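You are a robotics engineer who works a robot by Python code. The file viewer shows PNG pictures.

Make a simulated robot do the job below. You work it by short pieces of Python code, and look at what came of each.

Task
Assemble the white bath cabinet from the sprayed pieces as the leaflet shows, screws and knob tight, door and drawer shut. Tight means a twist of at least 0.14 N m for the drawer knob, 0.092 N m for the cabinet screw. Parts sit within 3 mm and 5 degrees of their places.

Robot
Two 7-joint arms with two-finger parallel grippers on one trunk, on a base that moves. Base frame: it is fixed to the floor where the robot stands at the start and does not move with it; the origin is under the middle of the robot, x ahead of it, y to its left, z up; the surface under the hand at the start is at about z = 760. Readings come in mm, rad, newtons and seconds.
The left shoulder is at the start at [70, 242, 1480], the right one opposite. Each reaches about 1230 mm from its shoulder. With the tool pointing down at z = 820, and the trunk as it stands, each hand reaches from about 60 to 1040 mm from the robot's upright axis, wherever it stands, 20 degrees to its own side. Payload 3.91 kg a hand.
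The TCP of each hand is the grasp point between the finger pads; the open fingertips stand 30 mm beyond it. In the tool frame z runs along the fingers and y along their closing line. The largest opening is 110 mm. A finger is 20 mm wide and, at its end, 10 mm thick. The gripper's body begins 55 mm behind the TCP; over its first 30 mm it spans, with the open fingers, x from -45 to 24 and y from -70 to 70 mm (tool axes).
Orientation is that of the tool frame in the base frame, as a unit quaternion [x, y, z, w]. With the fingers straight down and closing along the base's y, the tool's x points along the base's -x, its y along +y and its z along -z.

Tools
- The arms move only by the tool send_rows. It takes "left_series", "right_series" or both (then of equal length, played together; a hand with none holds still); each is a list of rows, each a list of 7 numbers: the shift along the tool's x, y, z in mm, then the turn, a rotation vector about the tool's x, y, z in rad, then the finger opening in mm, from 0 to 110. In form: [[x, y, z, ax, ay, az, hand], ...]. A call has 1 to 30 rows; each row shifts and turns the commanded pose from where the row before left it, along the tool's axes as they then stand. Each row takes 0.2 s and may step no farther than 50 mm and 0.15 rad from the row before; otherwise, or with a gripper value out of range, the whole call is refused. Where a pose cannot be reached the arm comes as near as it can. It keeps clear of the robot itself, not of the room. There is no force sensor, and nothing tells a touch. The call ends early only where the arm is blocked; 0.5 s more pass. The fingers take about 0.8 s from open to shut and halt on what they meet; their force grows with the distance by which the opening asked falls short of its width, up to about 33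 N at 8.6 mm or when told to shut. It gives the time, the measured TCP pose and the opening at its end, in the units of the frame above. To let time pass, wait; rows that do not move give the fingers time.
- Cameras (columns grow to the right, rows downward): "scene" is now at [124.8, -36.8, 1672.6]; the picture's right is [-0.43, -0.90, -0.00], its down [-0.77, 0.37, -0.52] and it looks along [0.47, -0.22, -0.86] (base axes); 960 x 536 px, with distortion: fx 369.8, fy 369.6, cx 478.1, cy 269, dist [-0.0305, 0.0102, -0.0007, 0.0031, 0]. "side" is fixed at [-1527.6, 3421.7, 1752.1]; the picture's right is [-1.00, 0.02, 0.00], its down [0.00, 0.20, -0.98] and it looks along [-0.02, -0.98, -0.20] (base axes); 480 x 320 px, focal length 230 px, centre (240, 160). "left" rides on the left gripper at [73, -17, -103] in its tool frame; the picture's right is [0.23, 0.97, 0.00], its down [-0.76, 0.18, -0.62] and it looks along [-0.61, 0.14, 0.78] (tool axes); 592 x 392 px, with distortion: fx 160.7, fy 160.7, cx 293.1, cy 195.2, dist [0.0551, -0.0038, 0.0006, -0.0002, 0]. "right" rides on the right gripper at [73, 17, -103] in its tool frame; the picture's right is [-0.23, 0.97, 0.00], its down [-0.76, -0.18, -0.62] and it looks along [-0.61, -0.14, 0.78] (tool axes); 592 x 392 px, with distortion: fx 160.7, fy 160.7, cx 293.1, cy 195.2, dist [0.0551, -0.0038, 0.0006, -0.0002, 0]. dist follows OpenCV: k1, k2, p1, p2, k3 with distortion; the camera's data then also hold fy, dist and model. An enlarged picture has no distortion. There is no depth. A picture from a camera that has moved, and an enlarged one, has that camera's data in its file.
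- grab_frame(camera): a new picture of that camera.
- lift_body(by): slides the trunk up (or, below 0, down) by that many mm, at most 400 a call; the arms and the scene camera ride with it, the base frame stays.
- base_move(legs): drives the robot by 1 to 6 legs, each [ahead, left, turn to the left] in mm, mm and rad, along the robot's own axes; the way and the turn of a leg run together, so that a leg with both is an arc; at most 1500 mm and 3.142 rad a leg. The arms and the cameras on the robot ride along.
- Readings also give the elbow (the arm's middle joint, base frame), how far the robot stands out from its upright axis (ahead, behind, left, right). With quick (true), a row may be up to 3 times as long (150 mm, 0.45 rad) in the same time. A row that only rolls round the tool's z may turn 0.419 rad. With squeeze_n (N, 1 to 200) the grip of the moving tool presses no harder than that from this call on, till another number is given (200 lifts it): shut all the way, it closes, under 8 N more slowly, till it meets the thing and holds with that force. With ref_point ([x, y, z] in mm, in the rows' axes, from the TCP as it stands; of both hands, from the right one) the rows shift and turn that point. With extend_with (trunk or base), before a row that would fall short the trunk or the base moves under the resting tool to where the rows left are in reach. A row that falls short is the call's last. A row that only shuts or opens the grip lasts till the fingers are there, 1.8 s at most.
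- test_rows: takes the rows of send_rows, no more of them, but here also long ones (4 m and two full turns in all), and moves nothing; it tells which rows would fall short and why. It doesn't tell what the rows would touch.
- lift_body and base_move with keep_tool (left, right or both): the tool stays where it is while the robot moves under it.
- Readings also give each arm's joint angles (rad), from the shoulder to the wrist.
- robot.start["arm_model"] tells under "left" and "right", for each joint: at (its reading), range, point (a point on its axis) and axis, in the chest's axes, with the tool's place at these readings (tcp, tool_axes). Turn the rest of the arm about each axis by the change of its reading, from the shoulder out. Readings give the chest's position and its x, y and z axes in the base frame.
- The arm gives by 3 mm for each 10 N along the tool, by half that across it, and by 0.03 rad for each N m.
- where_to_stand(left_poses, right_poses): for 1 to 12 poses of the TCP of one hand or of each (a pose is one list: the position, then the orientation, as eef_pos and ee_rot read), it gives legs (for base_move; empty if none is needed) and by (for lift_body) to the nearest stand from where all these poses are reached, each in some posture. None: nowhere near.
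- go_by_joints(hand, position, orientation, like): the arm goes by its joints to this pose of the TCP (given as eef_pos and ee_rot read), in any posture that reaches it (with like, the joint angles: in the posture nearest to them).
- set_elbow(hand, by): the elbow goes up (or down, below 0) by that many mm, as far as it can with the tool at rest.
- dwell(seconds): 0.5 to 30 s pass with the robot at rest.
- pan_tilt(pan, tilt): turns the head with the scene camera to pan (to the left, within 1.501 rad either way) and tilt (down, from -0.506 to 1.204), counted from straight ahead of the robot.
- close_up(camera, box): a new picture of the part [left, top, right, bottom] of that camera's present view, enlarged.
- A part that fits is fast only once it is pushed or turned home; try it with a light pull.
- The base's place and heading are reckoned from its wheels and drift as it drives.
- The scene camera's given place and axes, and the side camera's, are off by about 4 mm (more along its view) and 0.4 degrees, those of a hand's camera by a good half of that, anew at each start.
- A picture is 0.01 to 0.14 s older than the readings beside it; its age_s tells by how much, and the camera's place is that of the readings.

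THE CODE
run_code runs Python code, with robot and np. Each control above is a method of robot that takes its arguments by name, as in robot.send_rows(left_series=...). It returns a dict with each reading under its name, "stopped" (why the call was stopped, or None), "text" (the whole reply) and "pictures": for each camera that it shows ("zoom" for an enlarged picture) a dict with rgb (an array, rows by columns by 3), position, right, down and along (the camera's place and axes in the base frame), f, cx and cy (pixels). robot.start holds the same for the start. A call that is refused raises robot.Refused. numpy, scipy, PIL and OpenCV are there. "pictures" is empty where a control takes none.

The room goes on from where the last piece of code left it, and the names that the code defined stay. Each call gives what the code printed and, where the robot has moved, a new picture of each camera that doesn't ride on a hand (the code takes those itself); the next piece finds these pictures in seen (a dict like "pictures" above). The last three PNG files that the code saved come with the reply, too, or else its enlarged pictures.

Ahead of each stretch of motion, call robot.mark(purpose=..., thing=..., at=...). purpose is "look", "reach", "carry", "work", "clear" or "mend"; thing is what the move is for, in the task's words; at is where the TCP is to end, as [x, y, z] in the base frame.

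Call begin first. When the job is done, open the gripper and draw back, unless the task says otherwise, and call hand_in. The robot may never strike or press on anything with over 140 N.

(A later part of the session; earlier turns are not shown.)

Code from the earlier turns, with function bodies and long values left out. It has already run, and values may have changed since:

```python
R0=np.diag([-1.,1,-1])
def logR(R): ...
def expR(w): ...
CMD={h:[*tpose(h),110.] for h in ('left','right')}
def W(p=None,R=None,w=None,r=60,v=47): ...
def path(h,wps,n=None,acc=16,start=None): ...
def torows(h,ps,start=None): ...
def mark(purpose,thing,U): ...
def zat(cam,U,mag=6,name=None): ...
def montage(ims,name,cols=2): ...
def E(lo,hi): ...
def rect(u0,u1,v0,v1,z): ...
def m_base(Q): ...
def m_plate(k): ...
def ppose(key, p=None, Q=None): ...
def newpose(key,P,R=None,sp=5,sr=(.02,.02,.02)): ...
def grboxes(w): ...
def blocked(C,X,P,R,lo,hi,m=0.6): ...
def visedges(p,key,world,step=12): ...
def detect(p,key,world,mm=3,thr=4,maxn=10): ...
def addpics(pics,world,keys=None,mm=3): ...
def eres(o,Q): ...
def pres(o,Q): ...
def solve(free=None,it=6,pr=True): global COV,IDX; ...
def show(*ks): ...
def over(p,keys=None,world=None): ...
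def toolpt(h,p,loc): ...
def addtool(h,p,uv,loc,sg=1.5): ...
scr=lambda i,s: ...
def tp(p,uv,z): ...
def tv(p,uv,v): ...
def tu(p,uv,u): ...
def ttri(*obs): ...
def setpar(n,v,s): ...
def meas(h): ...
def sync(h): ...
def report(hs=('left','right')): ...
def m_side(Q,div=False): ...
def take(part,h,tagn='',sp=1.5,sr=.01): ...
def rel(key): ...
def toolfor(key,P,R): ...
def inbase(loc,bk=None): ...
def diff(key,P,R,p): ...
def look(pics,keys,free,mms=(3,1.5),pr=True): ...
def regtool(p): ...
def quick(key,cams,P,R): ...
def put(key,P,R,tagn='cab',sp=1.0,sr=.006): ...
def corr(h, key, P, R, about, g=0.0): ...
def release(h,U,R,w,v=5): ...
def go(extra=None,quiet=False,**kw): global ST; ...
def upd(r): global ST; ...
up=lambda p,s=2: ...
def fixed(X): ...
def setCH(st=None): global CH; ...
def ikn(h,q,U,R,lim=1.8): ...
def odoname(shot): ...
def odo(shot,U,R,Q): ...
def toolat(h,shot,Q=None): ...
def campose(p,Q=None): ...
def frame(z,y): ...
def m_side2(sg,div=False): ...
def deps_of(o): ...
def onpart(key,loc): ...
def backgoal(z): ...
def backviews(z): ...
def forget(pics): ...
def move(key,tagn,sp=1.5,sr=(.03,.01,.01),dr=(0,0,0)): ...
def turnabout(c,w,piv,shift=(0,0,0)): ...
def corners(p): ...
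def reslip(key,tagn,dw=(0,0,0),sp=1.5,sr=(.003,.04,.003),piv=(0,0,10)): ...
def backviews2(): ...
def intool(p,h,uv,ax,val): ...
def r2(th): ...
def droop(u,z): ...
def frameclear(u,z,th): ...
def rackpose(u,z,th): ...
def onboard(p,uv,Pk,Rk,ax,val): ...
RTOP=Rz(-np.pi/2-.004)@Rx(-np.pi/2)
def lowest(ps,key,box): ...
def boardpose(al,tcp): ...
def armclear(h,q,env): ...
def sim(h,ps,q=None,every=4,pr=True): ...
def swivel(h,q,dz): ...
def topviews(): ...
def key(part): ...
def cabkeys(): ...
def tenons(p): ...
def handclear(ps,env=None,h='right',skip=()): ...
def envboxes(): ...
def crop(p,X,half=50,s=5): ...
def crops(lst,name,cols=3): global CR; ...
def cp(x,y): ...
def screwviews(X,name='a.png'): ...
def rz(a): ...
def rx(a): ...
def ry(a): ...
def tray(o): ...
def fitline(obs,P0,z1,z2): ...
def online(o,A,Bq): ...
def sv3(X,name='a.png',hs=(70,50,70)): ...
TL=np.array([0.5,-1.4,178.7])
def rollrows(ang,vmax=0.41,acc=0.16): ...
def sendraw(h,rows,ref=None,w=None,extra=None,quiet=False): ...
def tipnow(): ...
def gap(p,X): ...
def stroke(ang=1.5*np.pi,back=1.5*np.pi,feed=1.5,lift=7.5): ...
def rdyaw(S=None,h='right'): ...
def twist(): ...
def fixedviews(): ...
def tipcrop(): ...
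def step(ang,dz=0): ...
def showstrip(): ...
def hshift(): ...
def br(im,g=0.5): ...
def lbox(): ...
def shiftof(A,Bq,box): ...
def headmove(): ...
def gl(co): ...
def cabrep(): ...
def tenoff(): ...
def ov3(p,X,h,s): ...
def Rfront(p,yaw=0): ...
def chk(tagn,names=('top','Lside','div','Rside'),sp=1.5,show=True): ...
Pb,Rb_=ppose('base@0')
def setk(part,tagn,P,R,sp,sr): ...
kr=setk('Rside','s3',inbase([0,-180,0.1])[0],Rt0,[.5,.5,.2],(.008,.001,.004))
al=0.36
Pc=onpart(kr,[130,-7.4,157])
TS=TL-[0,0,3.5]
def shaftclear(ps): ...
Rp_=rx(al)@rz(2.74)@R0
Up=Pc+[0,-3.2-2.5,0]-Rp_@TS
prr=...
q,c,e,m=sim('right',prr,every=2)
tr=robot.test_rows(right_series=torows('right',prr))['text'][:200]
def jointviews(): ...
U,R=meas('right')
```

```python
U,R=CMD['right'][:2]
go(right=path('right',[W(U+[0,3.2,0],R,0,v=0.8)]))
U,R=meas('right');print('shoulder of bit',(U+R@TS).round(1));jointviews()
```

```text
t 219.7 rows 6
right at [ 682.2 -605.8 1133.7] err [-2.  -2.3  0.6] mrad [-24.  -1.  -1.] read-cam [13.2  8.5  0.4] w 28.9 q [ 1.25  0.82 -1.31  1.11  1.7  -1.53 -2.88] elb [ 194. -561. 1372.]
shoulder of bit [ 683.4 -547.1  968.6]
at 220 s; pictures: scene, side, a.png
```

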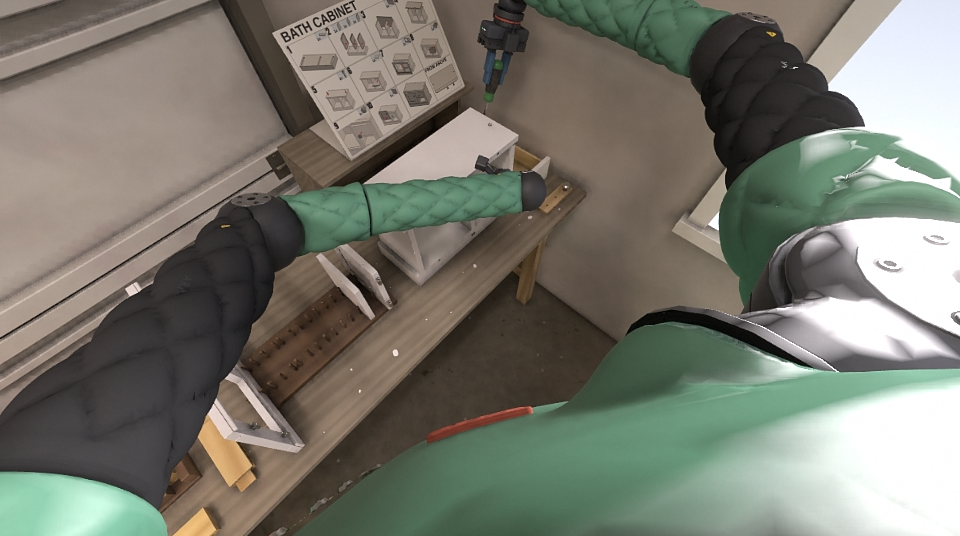

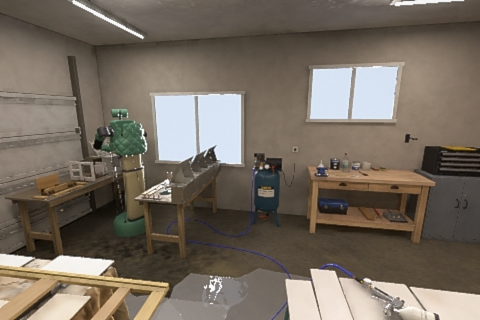

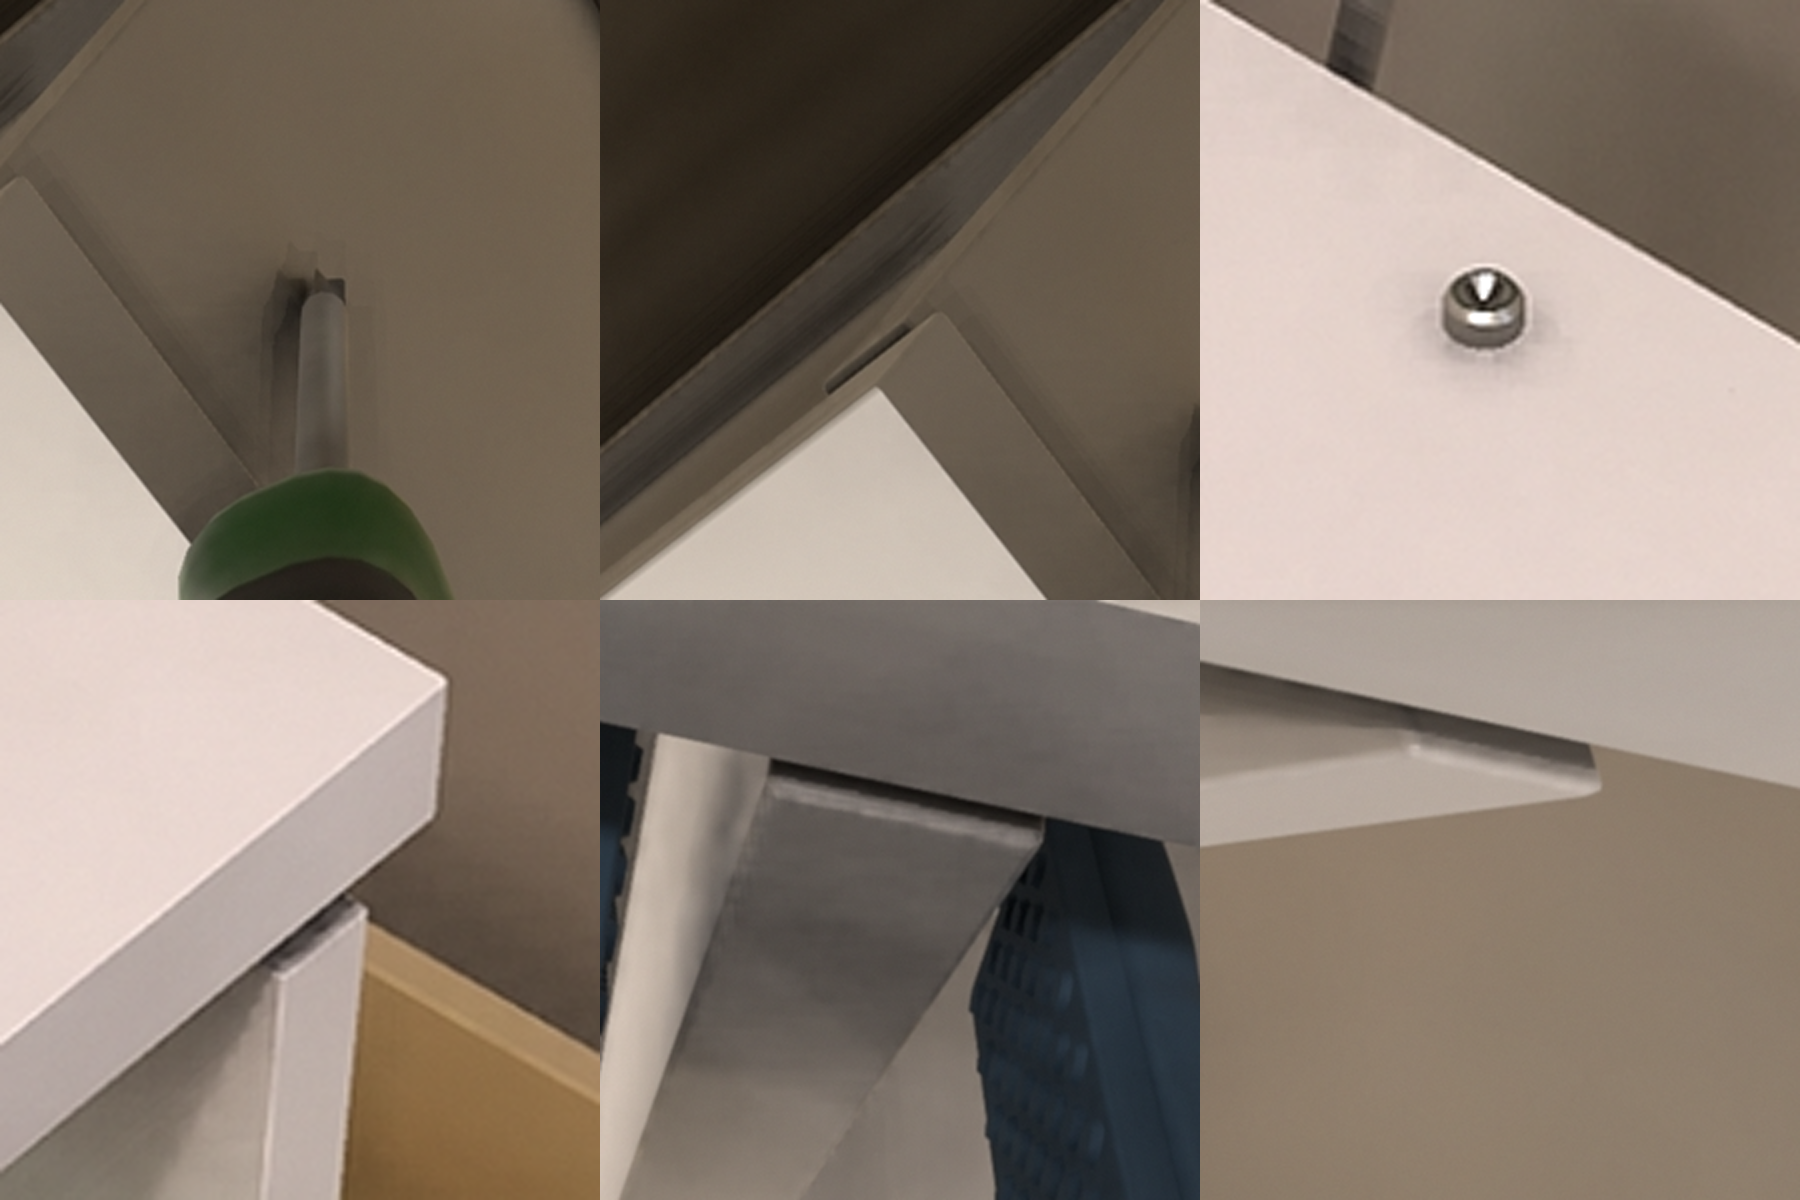

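```python
ks=[move(key(n_),'s4',sp=0.8,sr=(.008,.001,.005)) for n_ in ('top','Rside')];kt,kr=ks
P_=[zat('scene',[600,-540,1010],6),zat('scene',[700,-330,1040],6),zat('left',[556,-540,1010],6),zat('left',[620,-530,930],4),zat('left',[556,-200,1000],3),zat('right',[720,-545,1015],5),zat('right',[720,-545,850],4),zat('right',[600,-545,1020],4),zat('right',[690,-400,1030],2)]
look(P_,ks+['base@0'],ks,mms=(1.5,1.0,0.7));cabrep();tenoff()
montage([br(over(p)[:393,:592] if p['cam']!='scene' else over(p)[70:463,184:776],0.7) for p in P_],'a.png',3)
crops([(zat('scene',[635,-537,1038],6),[635,-537,1038],30,10),(zat('right',[635,-537,1038],6),[635,-537,1038],75,4)],'b.png',2)
```

```text
n 510 median 0.31 >3: 0.0
Lside [-0.   0.1  0.2] mrad [-17.4  -0.2  -1.4]
div [ 0.1 -0.1  0.1] mrad [-17.6   0.1  -0.1]
Rside [-0.   0.2  0.3] mrad [-7.8 -0.1 -1.8]
back [ 0.  -0.   0.1] mrad [-0.  0. -0.]
top [-0.8  3.8  3. ] mrad [-17.4   0.4   3.7]
Lside tenon ends vs slot [array([ 1.4, -0.2,  0.3]), array([ 1.4, -0.8,  0.3])]
div tenon ends vs slot [array([ 0.8, -0.2, -3.3]), array([ 0.8, -0.7, -3.3])]
Rside tenon ends vs slot [array([ 0. , -1.9, -5.9]), array([ 0. , -2.6, -5.8])]
at 220 s; pictures: a.png, b.png
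```

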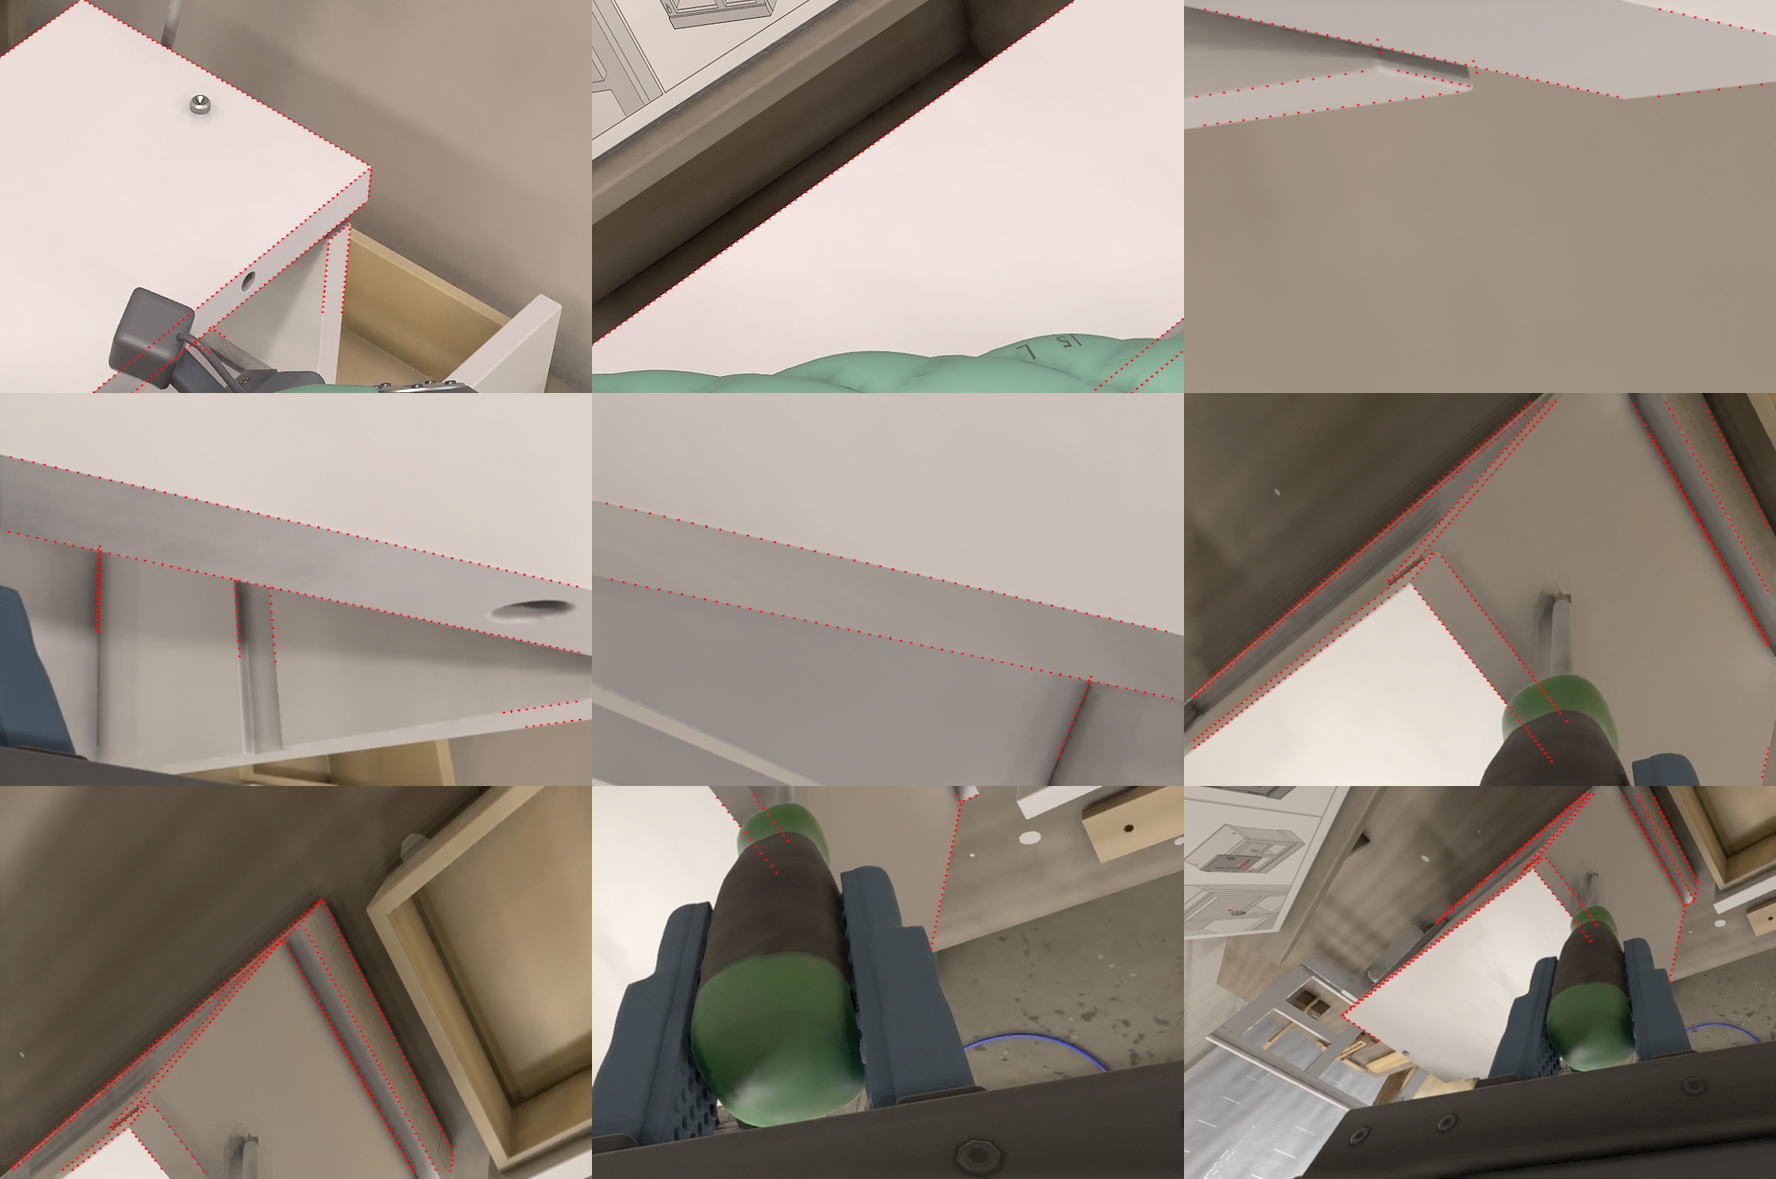

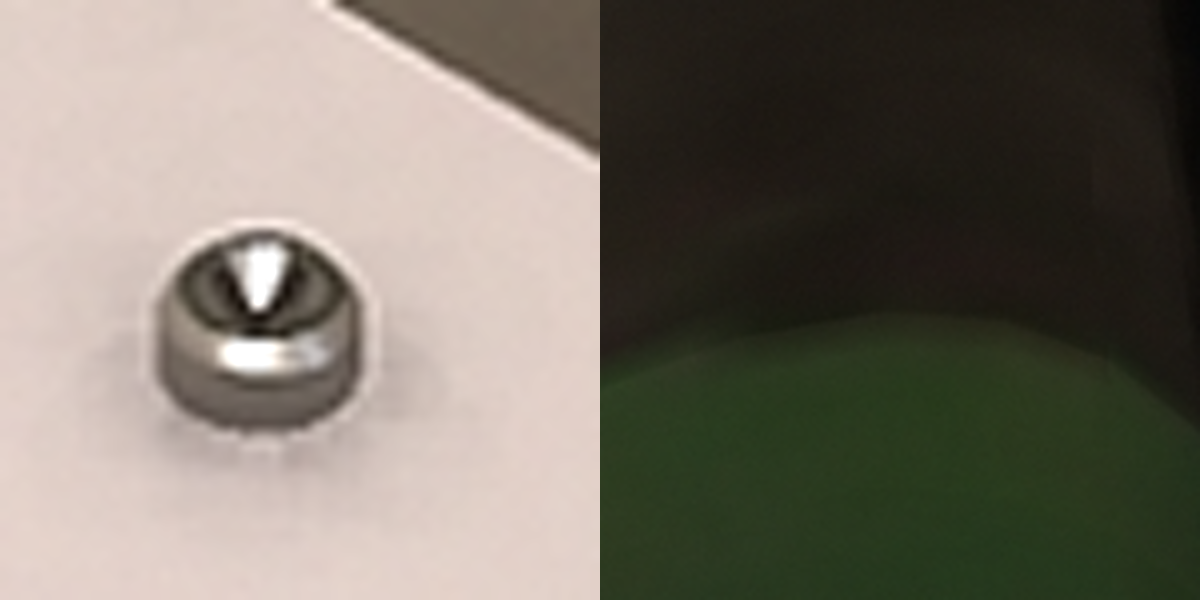

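```python
Ul,Rl=sync('left');Eo=onpart(kt,[-200,8.85,80]);So=onpart(key('Lside'),[80,7.4,195]);print(Eo,So)
for ph_ in (0.3,0.42):
    Rh=Rfront(ph_,-np.pi/2)
    tipc=np.array([Eo[0],So[1]+3.0,0]);tipc[2]=Eo[2]-(Eo[1]-tipc[1])*np.tan(ph_)-3.0
    Uh=tipc-Rh@[10,0,30]
    pm=path('left',[W(Ul-55*Rl[:,2],Rl,30,r=25,v=30),W([462,-300,1045],Rfront(0.75,-0.35),30,r=50),W([485,-105,1090],Rfront(0.85,-1.6),30,r=70),W(Uh+[0,42,22],Rh,30,r=20),W(Uh+[0,18,4],Rh,30,v=20)])
    print(ph_,Uh.round(1),len(pm),sim('left',pm,every=5)[1:],handclear(pm[3:],h='left'),handclear([(Uh,Rh,30)],h='left',skip=('top','Lside')))
```

```text
[ 636.1  -154.45 1012.43] [ 636.71 -167.34 1007.39]
4 [ 475. -321. 1035.] [ 1.2  -0.08 -1.85  1.68  0.38 -1.73 -1.17] elb [ 592.  128. 1276.] wr [ 326. -282. 1166.] (150, 'fore-top@s4') 
9 [ 472. -216. 1064.] [ 1.36  0.21 -1.96  2.05  0.36 -1.28 -1.49] elb [ 672.  266. 1355.] wr [ 377. -111. 1207.] (189, 'fore-top@s4') 
14 [ 491. -115. 1084.] [ 1.59  0.47 -2.16  2.19  0.43 -0.61 -1.95] elb [ 698.  400. 1468.] wr [ 477.   18. 1230.] (209, 'fore-top@s4') 
19 [ 631.  -93. 1029.] [ 1.04  0.74 -1.68  1.89 -0.11 -0.06 -1.98] elb [ 616.  563. 1260.] wr [ 622.   91. 1096.] (51, 'fore-frame@rack2') 
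21 [ 636. -115. 1010.] [ 0.98  0.7  -1.63  1.83 -0.14 -0.03 -2.  ] elb [ 610.  544. 1233.] wr [ 627.   70. 1073.] (33, 'fore-frame@rack2') 
left min clearance (33, 'fore-frame@rack2') max err 0.001 limit margin 0.2
0.3 [ 636.1 -132.7 1005.7] 22 (33, np.float64(0.0006245271997514306), np.float64(0.19959607217081915)) (8, 'top@s4', 18) (18, 'door@rack', 0)
4 [ 476. -324. 1034.] [ 1.2  -0.08 -1.86  1.66  0.38 -1.74 -1.16] elb [ 590.  124. 1276.] wr [ 327. -286. 1164.] (149, 'fore-top@s4') 
9 [ 471. -221. 1063.] [ 1.36  0.2  -1.96  2.04  0.37 -1.31 -1.47] elb [ 669.  258. 1351.] wr [ 373. -119. 1205.] (189, 'fore-top@s4') 
14 [ 486. -122. 1085.] [ 1.58  0.44 -2.14  2.19  0.44 -0.68 -1.91] elb [ 698.  386. 1464.] wr [ 466.    8. 1233.] (208, 'fore-top@s4') 
19 [ 631.  -94. 1030.] [ 1.21  0.72 -1.86  1.91  0.01 -0.13 -2.  ] elb [ 648.  540. 1317.] wr [ 622.   82. 1118.] (89, 'fore-frame@rack2') 
21 [ 636. -115. 1012.] [ 1.16  0.68 -1.82  1.85 -0.01 -0.11 -2.  ] elb [ 645.  522. 1294.] wr [ 627.   62. 1097.] (76, 'fore-frame@rack2') 
left min clearance (76, 'fore-frame@rack2') max err 0.001 limit margin 0.2
0.42 [ 636.1 -132.9 1008.1] 22 (76, np.float64(0.0008083362161259394), np.float64(0.2000357120564667)) (9, 'top@s4', 18) (30, 'door@rack', 0)
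at 220 s; pictures: none, as the robot has not moved
```

```python
mark('mend','top',Uh)
go(left=pm)
U,R=meas('left')
ks=[move(key(n_),'s5',sp=0.6,sr=(.004,.001,.004)) for n_ in ('top','Lside')];kt,kl=ks
P_=[zat('left',[636,-160,1015],2.5),zat('scene',[600,-180,1000],6),zat('scene',[556,-200,830],6),zat('scene',[600,-540,1010],6)]
look(P_,ks+['base@0'],ks,mms=(1.2,0.7));cabrep();tenoff()
print(onpart(kt,[-200,8.85,80]),onpart(kl,[80,7.4,195]))
montage([over(p)[:393,:592] if p['cam']!='scene' else over(p)[70:463,184:776] for p in P_],'a.png',2)
```

```text
t 224.6 rows 22
left at [ 636.  -115.1 1014.5] err [-0.1 -0.2  2.4] mrad [5. 2. 6.] read-cam [4.6 7.7 0.5] w 29.9 q [ 1.13  0.7  -1.8   1.85 -0.03 -0.11 -2.  ] elb [ 632.  536. 1296.]
n 400 median 0.19 >3: 0.0
Lside [-0.   0.3  0. ] mrad [-16.9  -0.1  -2.2]
div [ 0.1 -0.1  0.1] mrad [-17.6   0.1  -0.1]
Rside [-0.   0.2  0.3] mrad [-7.8 -0.1 -1.8]
back [ 0.  -0.   0.1] mrad [-0.  0. -0.]
top [-0.5  3.6  3.1] mrad [-16.7   0.5   3.3]
Lside tenon ends vs slot [array([ 1.1,  0.2, -0.1]), array([ 1.1, -0.5, -0.1])]
div tenon ends vs slot [array([ 0.6,  0. , -3.4]), array([ 0.6, -0.4, -3.4])]
Rside tenon ends vs slot [array([-0.1, -1.7, -5.9]), array([-0.1, -2.3, -5.8])]
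[ 636.4  -154.72 1012.66] [ 636.75 -167.27 1007.22]
at 225 s; pictures: scene, side, a.png
```

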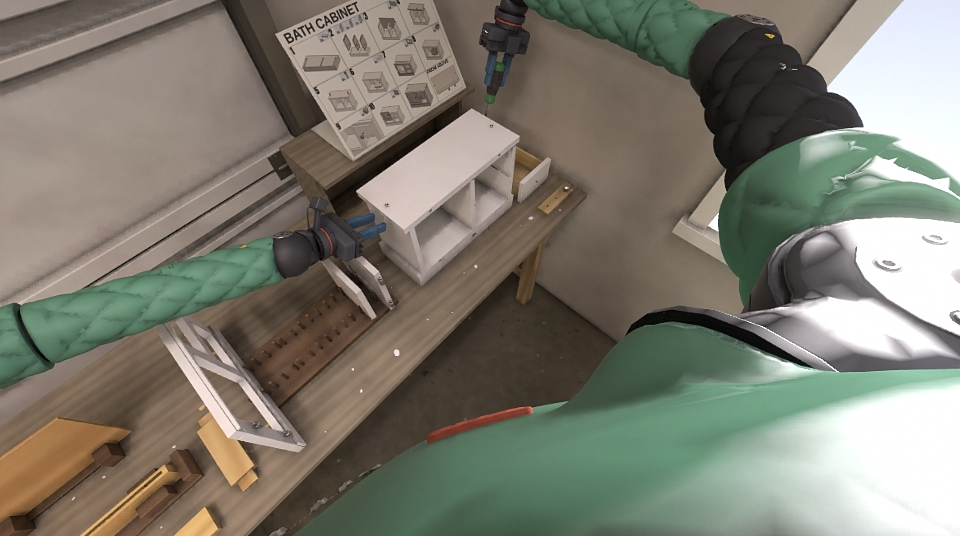

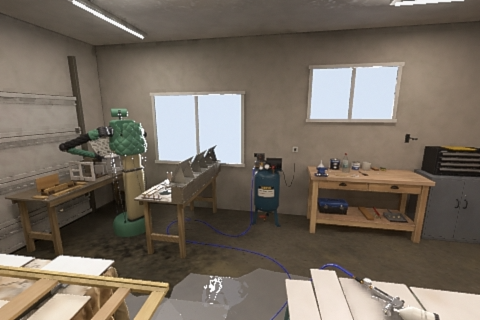

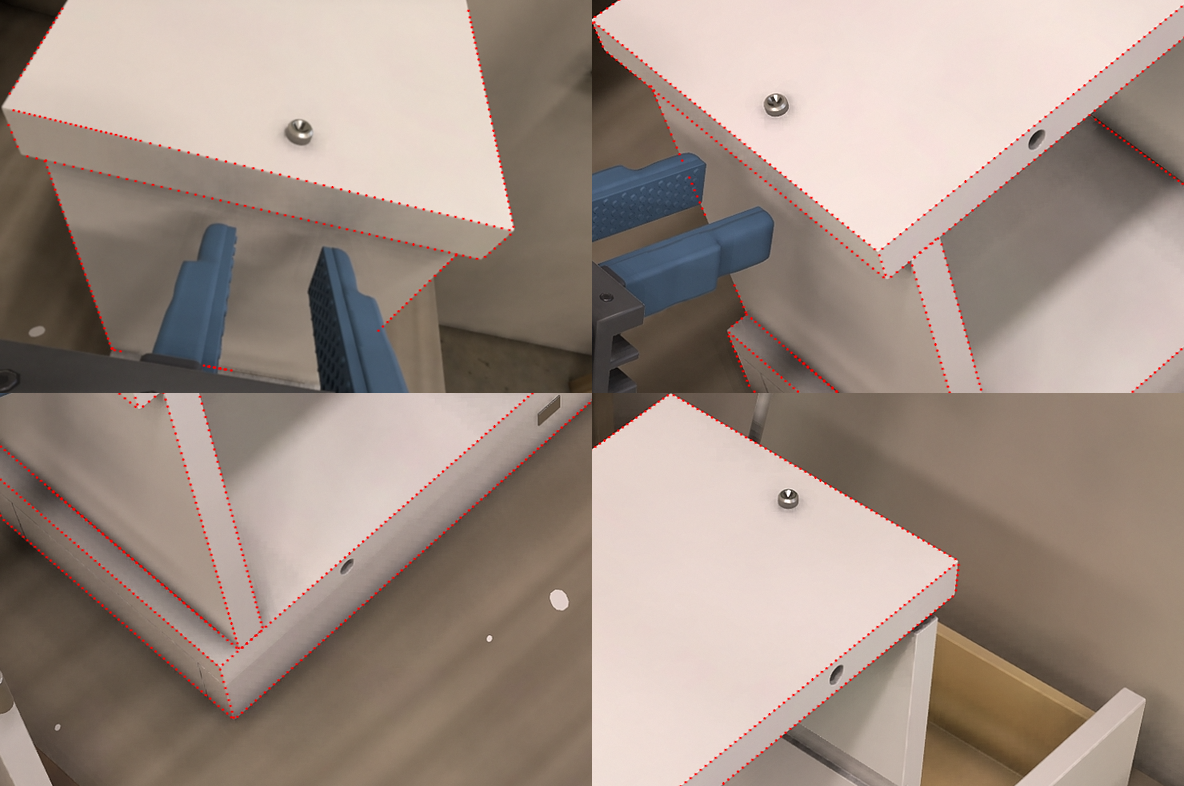

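```python
sync('left');Uh2=Uh+[4,-0.2,0]
go(left=path('left',[W(Uh2+[0,0,-0.5],Rh,30,v=10,r=1),W(Uh2+[0,-1.2,7],Rh,30,v=2)]))
def jv():
    L_=[('scene',[556,-178,815]),('scene',[560,-378,1015]),('scene',[560,-538,1015]),('scene',[635,-537,1038]),('right',[726,-545,1010]),('left',[640,-158,1012])]
    crops([(zat(c_,X_,6),X_,75 if c_=='scene' else 150,4 if c_=='scene' else 2) for c_,X_ in L_],'a.png')
jv()
```

```text
t 226.2 rows 7
left at [ 640.3 -132.8 1013. ] err [ 0.2  1.5 -2.1] mrad [ 5. -1. -2.] read-cam [4.8 8.6 0.4] w 30.1 q [ 1.16  0.67 -1.81  1.83 -0.02 -0.11 -1.99] elb [ 639.  517. 1292.]
at 227 s; pictures: scene, side, a.png
```

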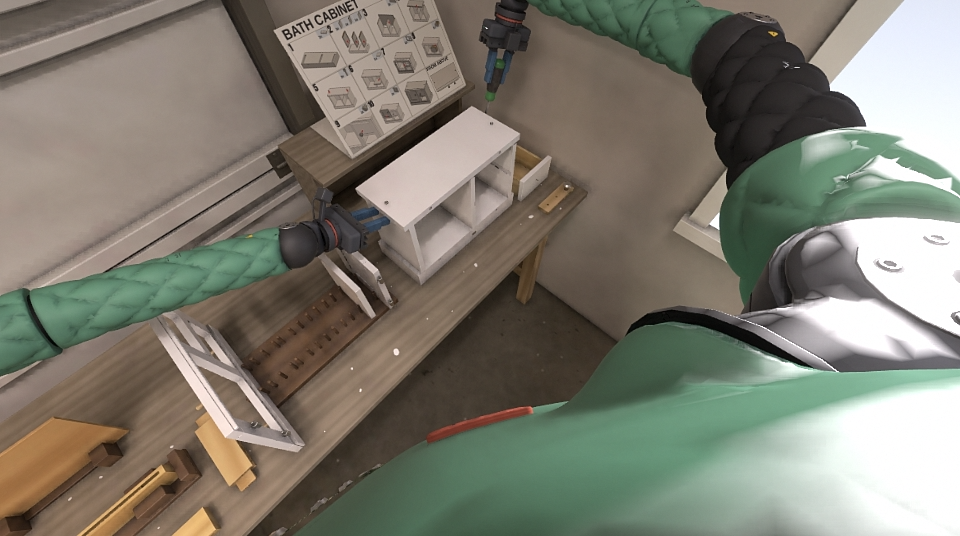

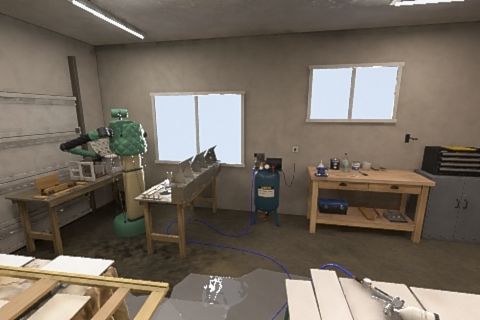

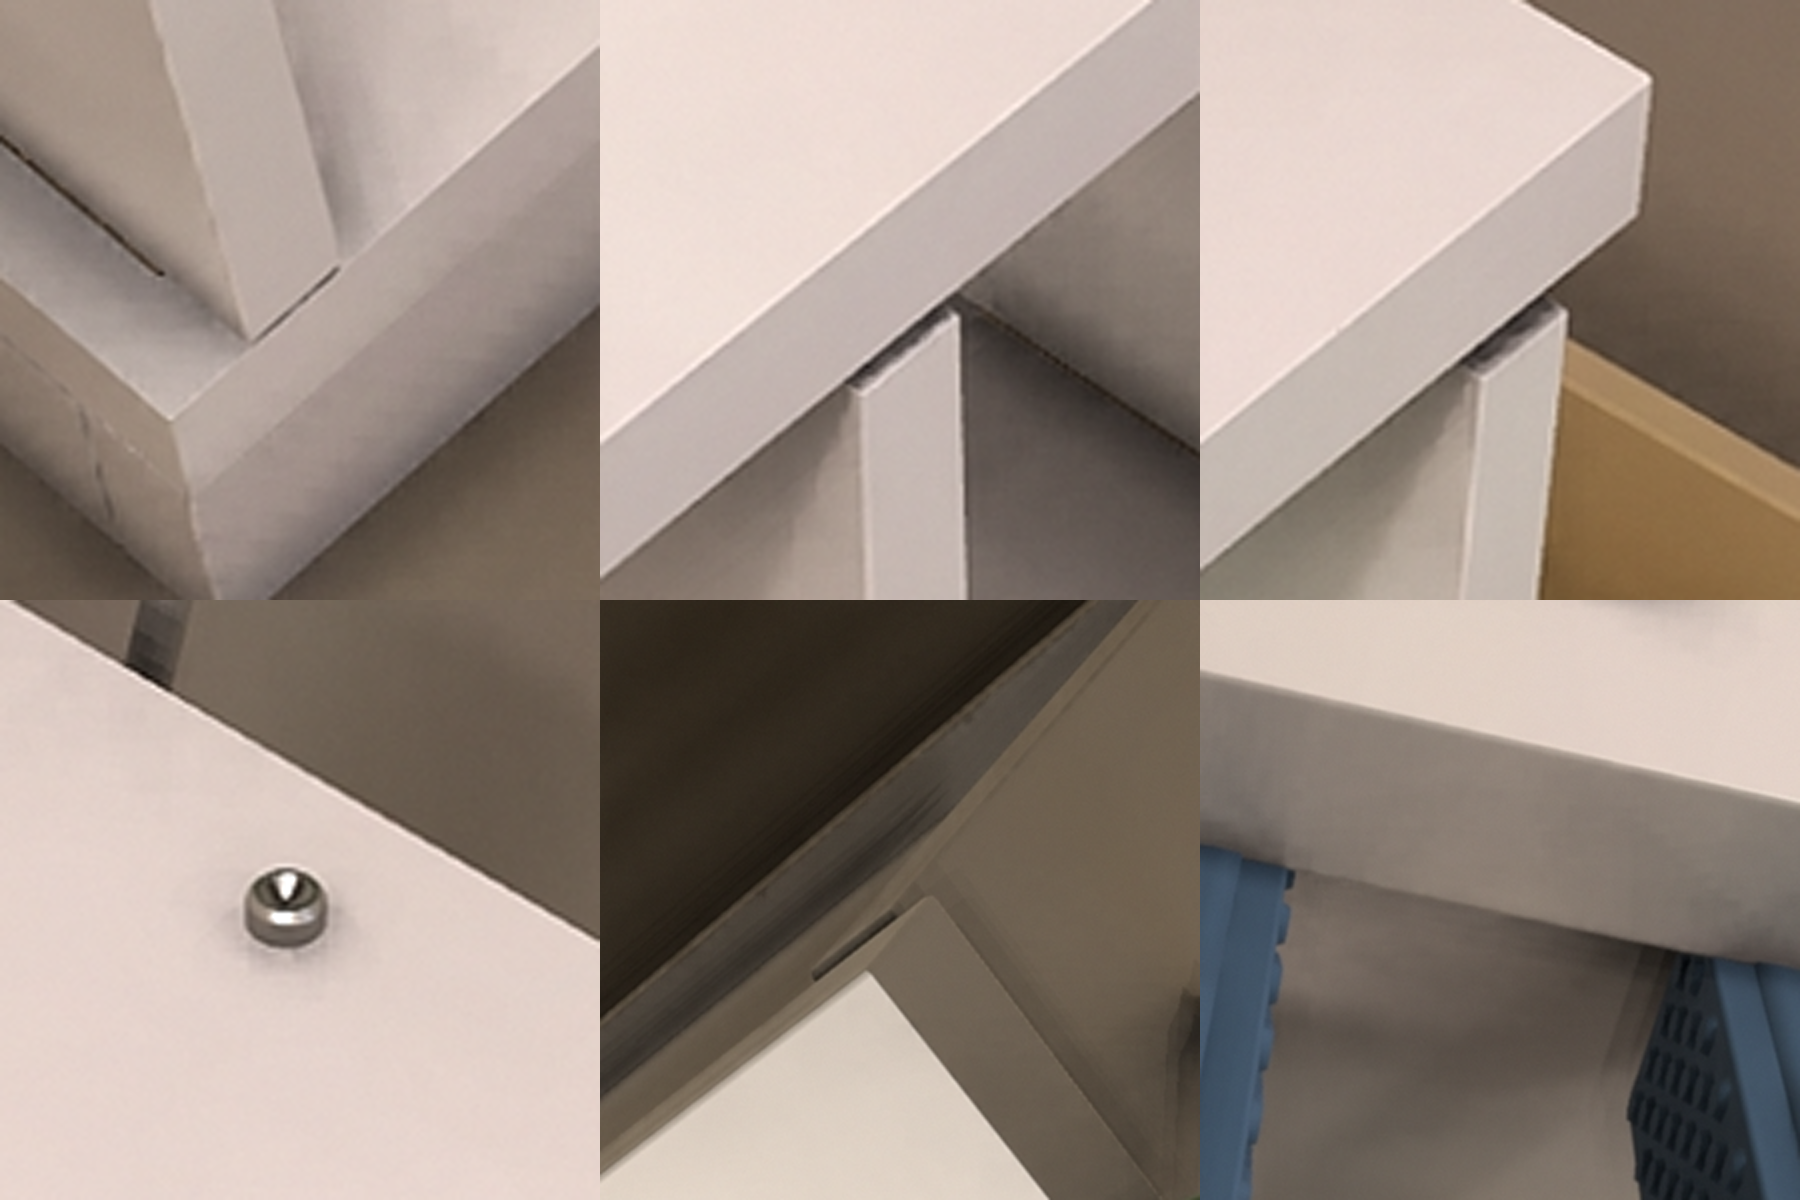

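```python
U,R=CMD['left'][:2]
go(left=path('left',[W(U+[0,-1.5,2.6],R,30,v=0.9)]))
def refit(tagn,names=('top','Lside','div','Rside'),extra=(),sp=1.2):
    ks=[move(key(n_),tagn,sp=sp,sr=(.008,.002,.004)) for n_ in names]
    P_=[zat('scene',X_,6) for X_ in ([600,-540,1010],[580,-380,1000],[600,-180,1000],[556,-200,830],[556,-460,830])]+list(extra)
    look(P_,ks+[key('base')],ks,mms=(2,1.2,0.7));cabrep();tenoff();return P_
P_=refit('s6',extra=[zat('right',[720,-545,1015],5),zat('left',[636,-160,1015],2.5)]);jv()
```

```text
t 227.9 rows 5
left at [ 639.7 -135.1 1016.4] err [-0.4  0.7 -1.3] mrad [ 6. -1. -4.] read-cam [ 5.8  8.  -0.3] w 29.6 q [ 1.17  0.66 -1.82  1.83 -0.02 -0.12 -1.98] elb [ 644.  512. 1296.]
n 798 median 0.38 >3: 0.0
Lside [-0.4  0.5  0.8] mrad [ 4.9 -0.3 -2. ]
div [-0.7 -0.  -0. ] mrad [-7.4  0.2 -1. ]
Rside [-0.   0.3  0.3] mrad [ 0.2 -0.8 -0.8]
back [ 0.  -0.   0.1] mrad [-0.  0. -0.]
top [-1.   4.7  2.3] mrad [-8.6  1.7 -5.2]
Lside tenon ends vs slot [array([-0.3, -5. , -0. ]), array([-0.3, -4.6,  0.2])]
div tenon ends vs slot [array([ 0.5, -3.1, -2.6]), array([ 0.5, -2.6, -2.4])]
Rside tenon ends vs slot [array([ 1.8, -4.2, -3.6]), array([ 1.8, -3.7, -3.3])]
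at 228 s; pictures: scene, side, a.png
```

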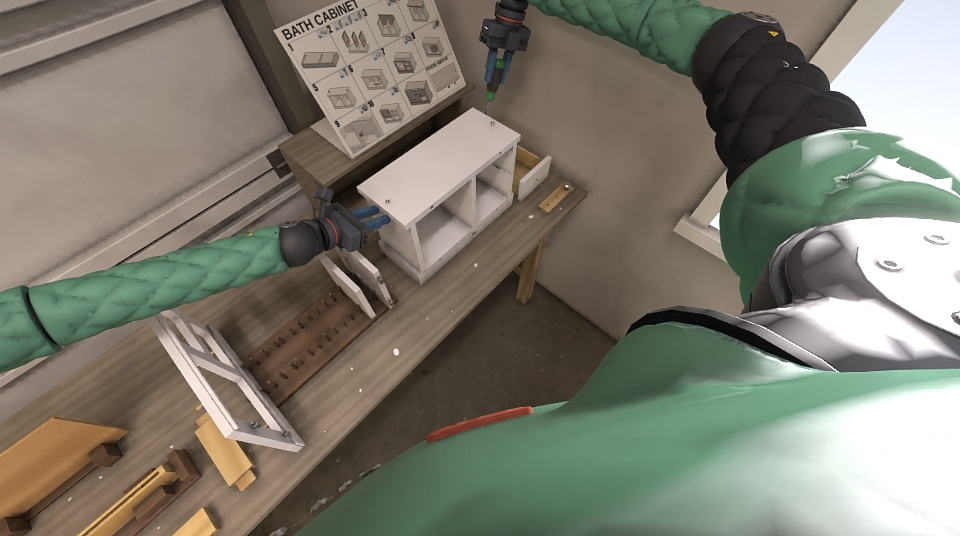

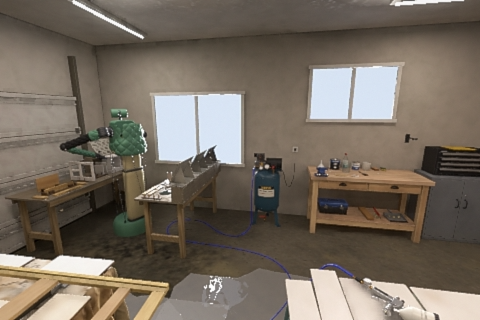

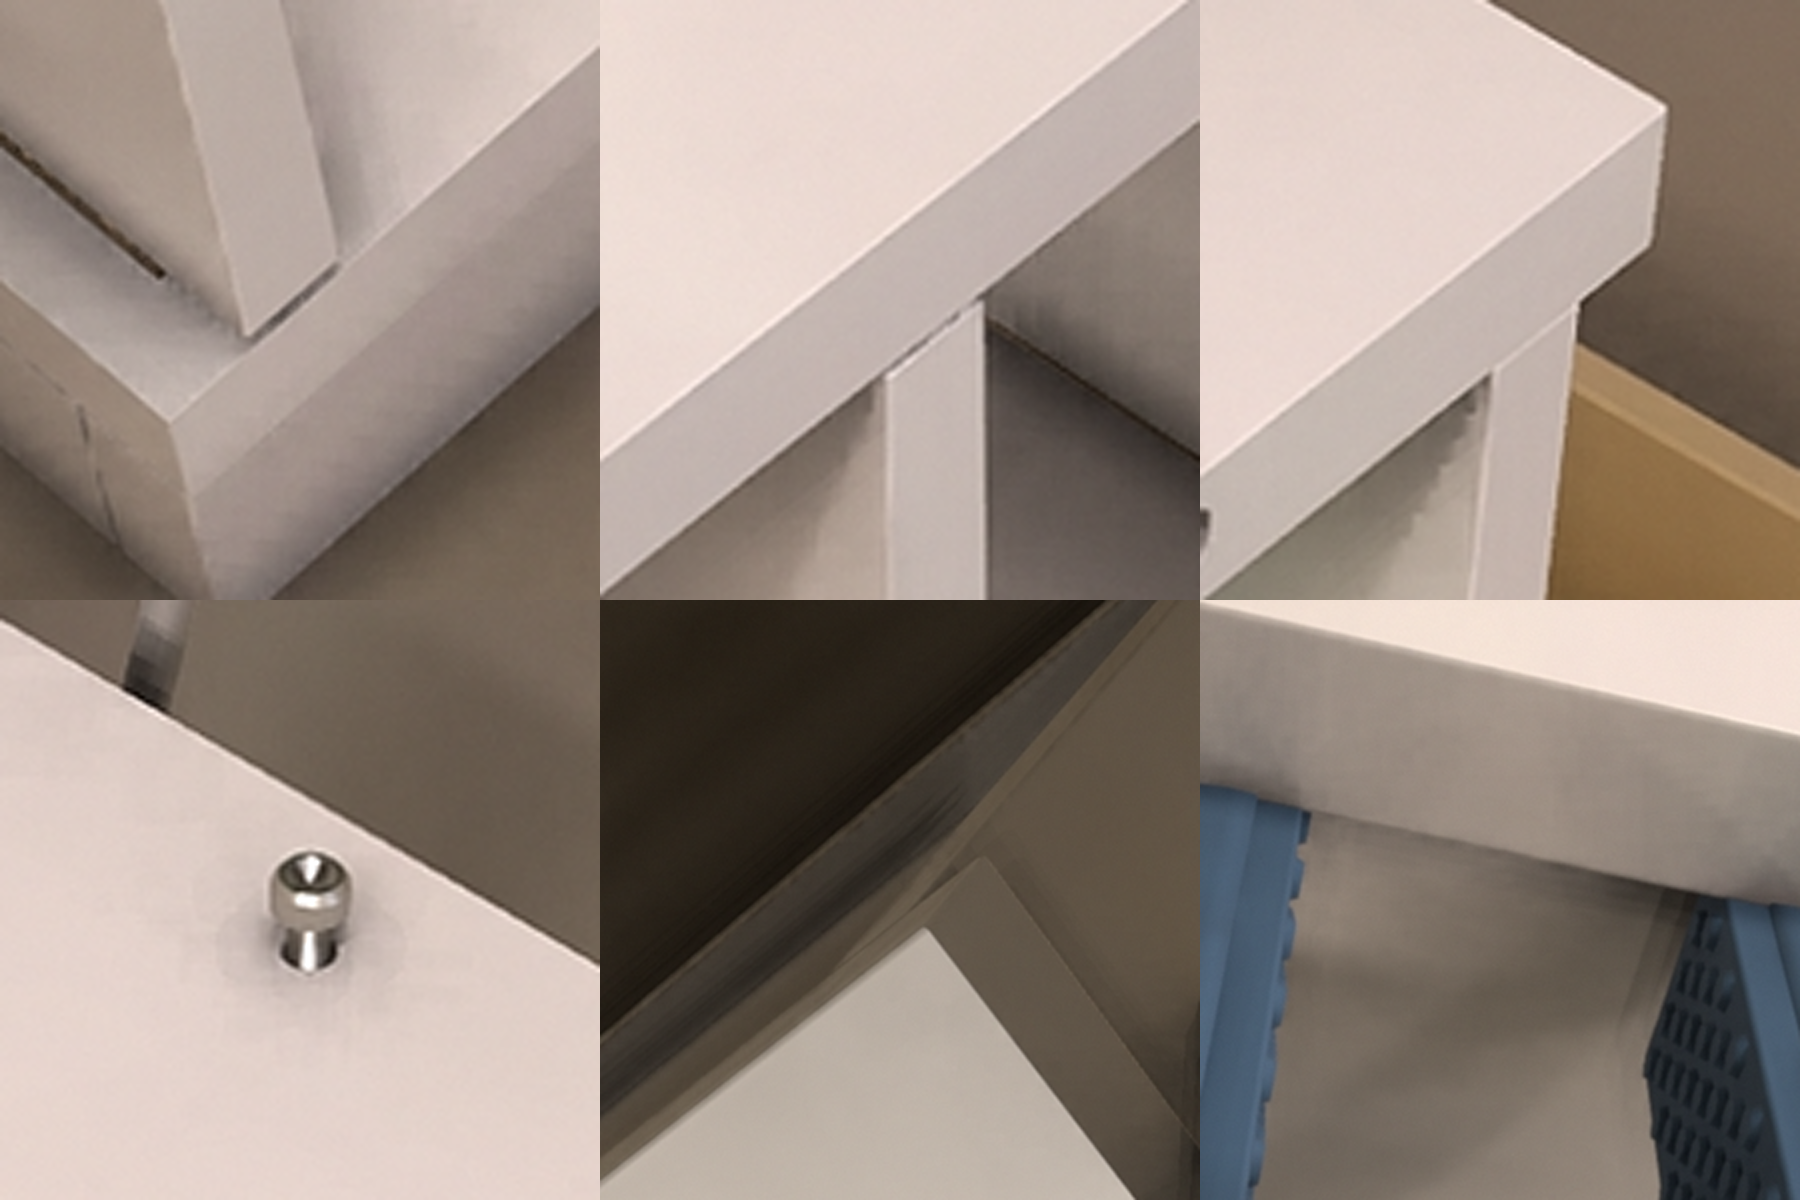

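```python
Ul,Rl=CMD['left'][:2];U,R=CMD['right'][:2]
pm=path('left',[W(Ul+[0,2,-11],Rl,30,v=5,r=2),W([640,-103,1018],Rl,36,v=15)])
SHR=np.array([634.8,-538.3,1040.9]);Rn=rz(2.3)@R0;Un=SHR+[0,0,13]-Rn@TL
prr=path('right',[W(U+[0,-20,0],R,0,v=8,r=6),W(Un+[18,-52,3],rx(0.1)@rz(2.45)@R0,0,r=25,v=35),W(Un,Rn,0,v=25)])
q,c,e,m=sim('right',prr,every=3);print(shaftclear(prr));print(sim('left',pm,pr=False)[1:])
assert c>20 and e<.01
mark('clear','top',Ul)
go(left=pm,right=prr)
forget(P_)
for part,loc,Rr_ in [('Lside',[0,180,0],np.eye(3)),('div',[0,-20,0],np.eye(3)),('Rside',[0,-180,0],np.eye(3)),('top',[-0.5,0,209.5],RTOP)]:
    setk(part,'s7',inbase(loc)[0],Rb_@Rr_,1.0,(.004,.002,.004))
P_=refit('s8',extra=[zat('left',[636,-160,1015],2.5),zat('right',[640,-540,1030],2.5)])
a=sv3(SHR+[0,0,4],hs=(60,40,30))
montage([over(p) for p in P_[:4]],'b.png',2)
```

```text
2 [ 682. -622. 1139.] [ 1.26  0.84 -1.3   1.06  1.72 -1.55 -2.91] elb [ 190. -562. 1371.] wr [ 673. -683. 1324.] (33, 'fore-wall') 
5 [ 664. -603. 1196.] [ 1.32  0.92 -1.34  1.27  1.62 -1.56 -2.61] elb [ 156. -580. 1402.] wr [ 653. -638. 1389.] (63, 'upper-win') 
8 [ 645. -573. 1235.] [ 1.37  0.97 -1.36  1.44  1.52 -1.59 -2.31] elb [ 136. -590. 1423.] wr [ 636. -582. 1431.] (51, 'upper-win') 
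11 [ 633. -539. 1233.] [ 1.37  0.99 -1.38  1.56  1.46 -1.59 -2.11] elb [ 127. -592. 1424.] wr [ 624. -536. 1430.] (48, 'upper-win') 
right min clearance (33, 'fore-wall') max err 0.0 limit margin 0.07
[(-3, 'Rside@s6'), (5, 'Rside@s6'), (12, 'Rside@s6'), (14, 'Rside@s6'), (10, 'top@s6'), (10, 'top@s6'), (14, 'top@s6'), (23, 'top@s6'), (21, 'top@s6'), (19, 'top@s6'), (18, 'top@s6'), (18, 'top@s6')]
(78, np.float64(0.000590122148310985), np.float64(0.6453728918225483))
t 230.9 rows 12
left at [ 639.6 -101.8 1018.1] err [-0.4  1.2  0.1] mrad [ 7.  1. -2.] read-cam [ 4.2  7.4 -0.7] w 36.0 q [ 1.16  0.72 -1.82  1.87 -0.04 -0.1  -1.98] elb [ 634.  546. 1303.]
right at [ 632.4 -537.9 1233.5] err [-1.   1.   0.9] mrad [-2.  1.  2.] read-cam [12.6  8.4  0.1] w 28.9 q [ 1.36  0.96 -1.36  1.55  1.44 -1.6  -2.11] elb [ 132. -589. 1422.]
n 906 median 0.24 >3: 0.0
Lside [-0.3  0.3 -0.8] mrad [ 2.1  0.4 -0.5]
div [-0.3  0.1 -0.2] mrad [-1.9 -0.3 -2.9]
Rside [-0.1 -0.2 -0.2] mrad [-3.1 -0.2 -0.4]
back [ 0.  -0.   0.1] mrad [-0.  0. -0.]
top [-0.3 -0.4  0.1] mrad [1.3 0.9 5.9]
Lside tenon ends vs slot [array([ 1.2,  0.1, -1.2]), array([ 1.2, -0.7, -1.1])]
div tenon ends vs slot [array([-0.2,  0.7, -0.3]), array([-0.2, -0.3, -0.2])]
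Rside tenon ends vs slot [array([-0.9,  0.6, -0.2]), array([-0.9, -0.1, -0. ])]
at 231 s; pictures: scene, side, a.png, b.png
```

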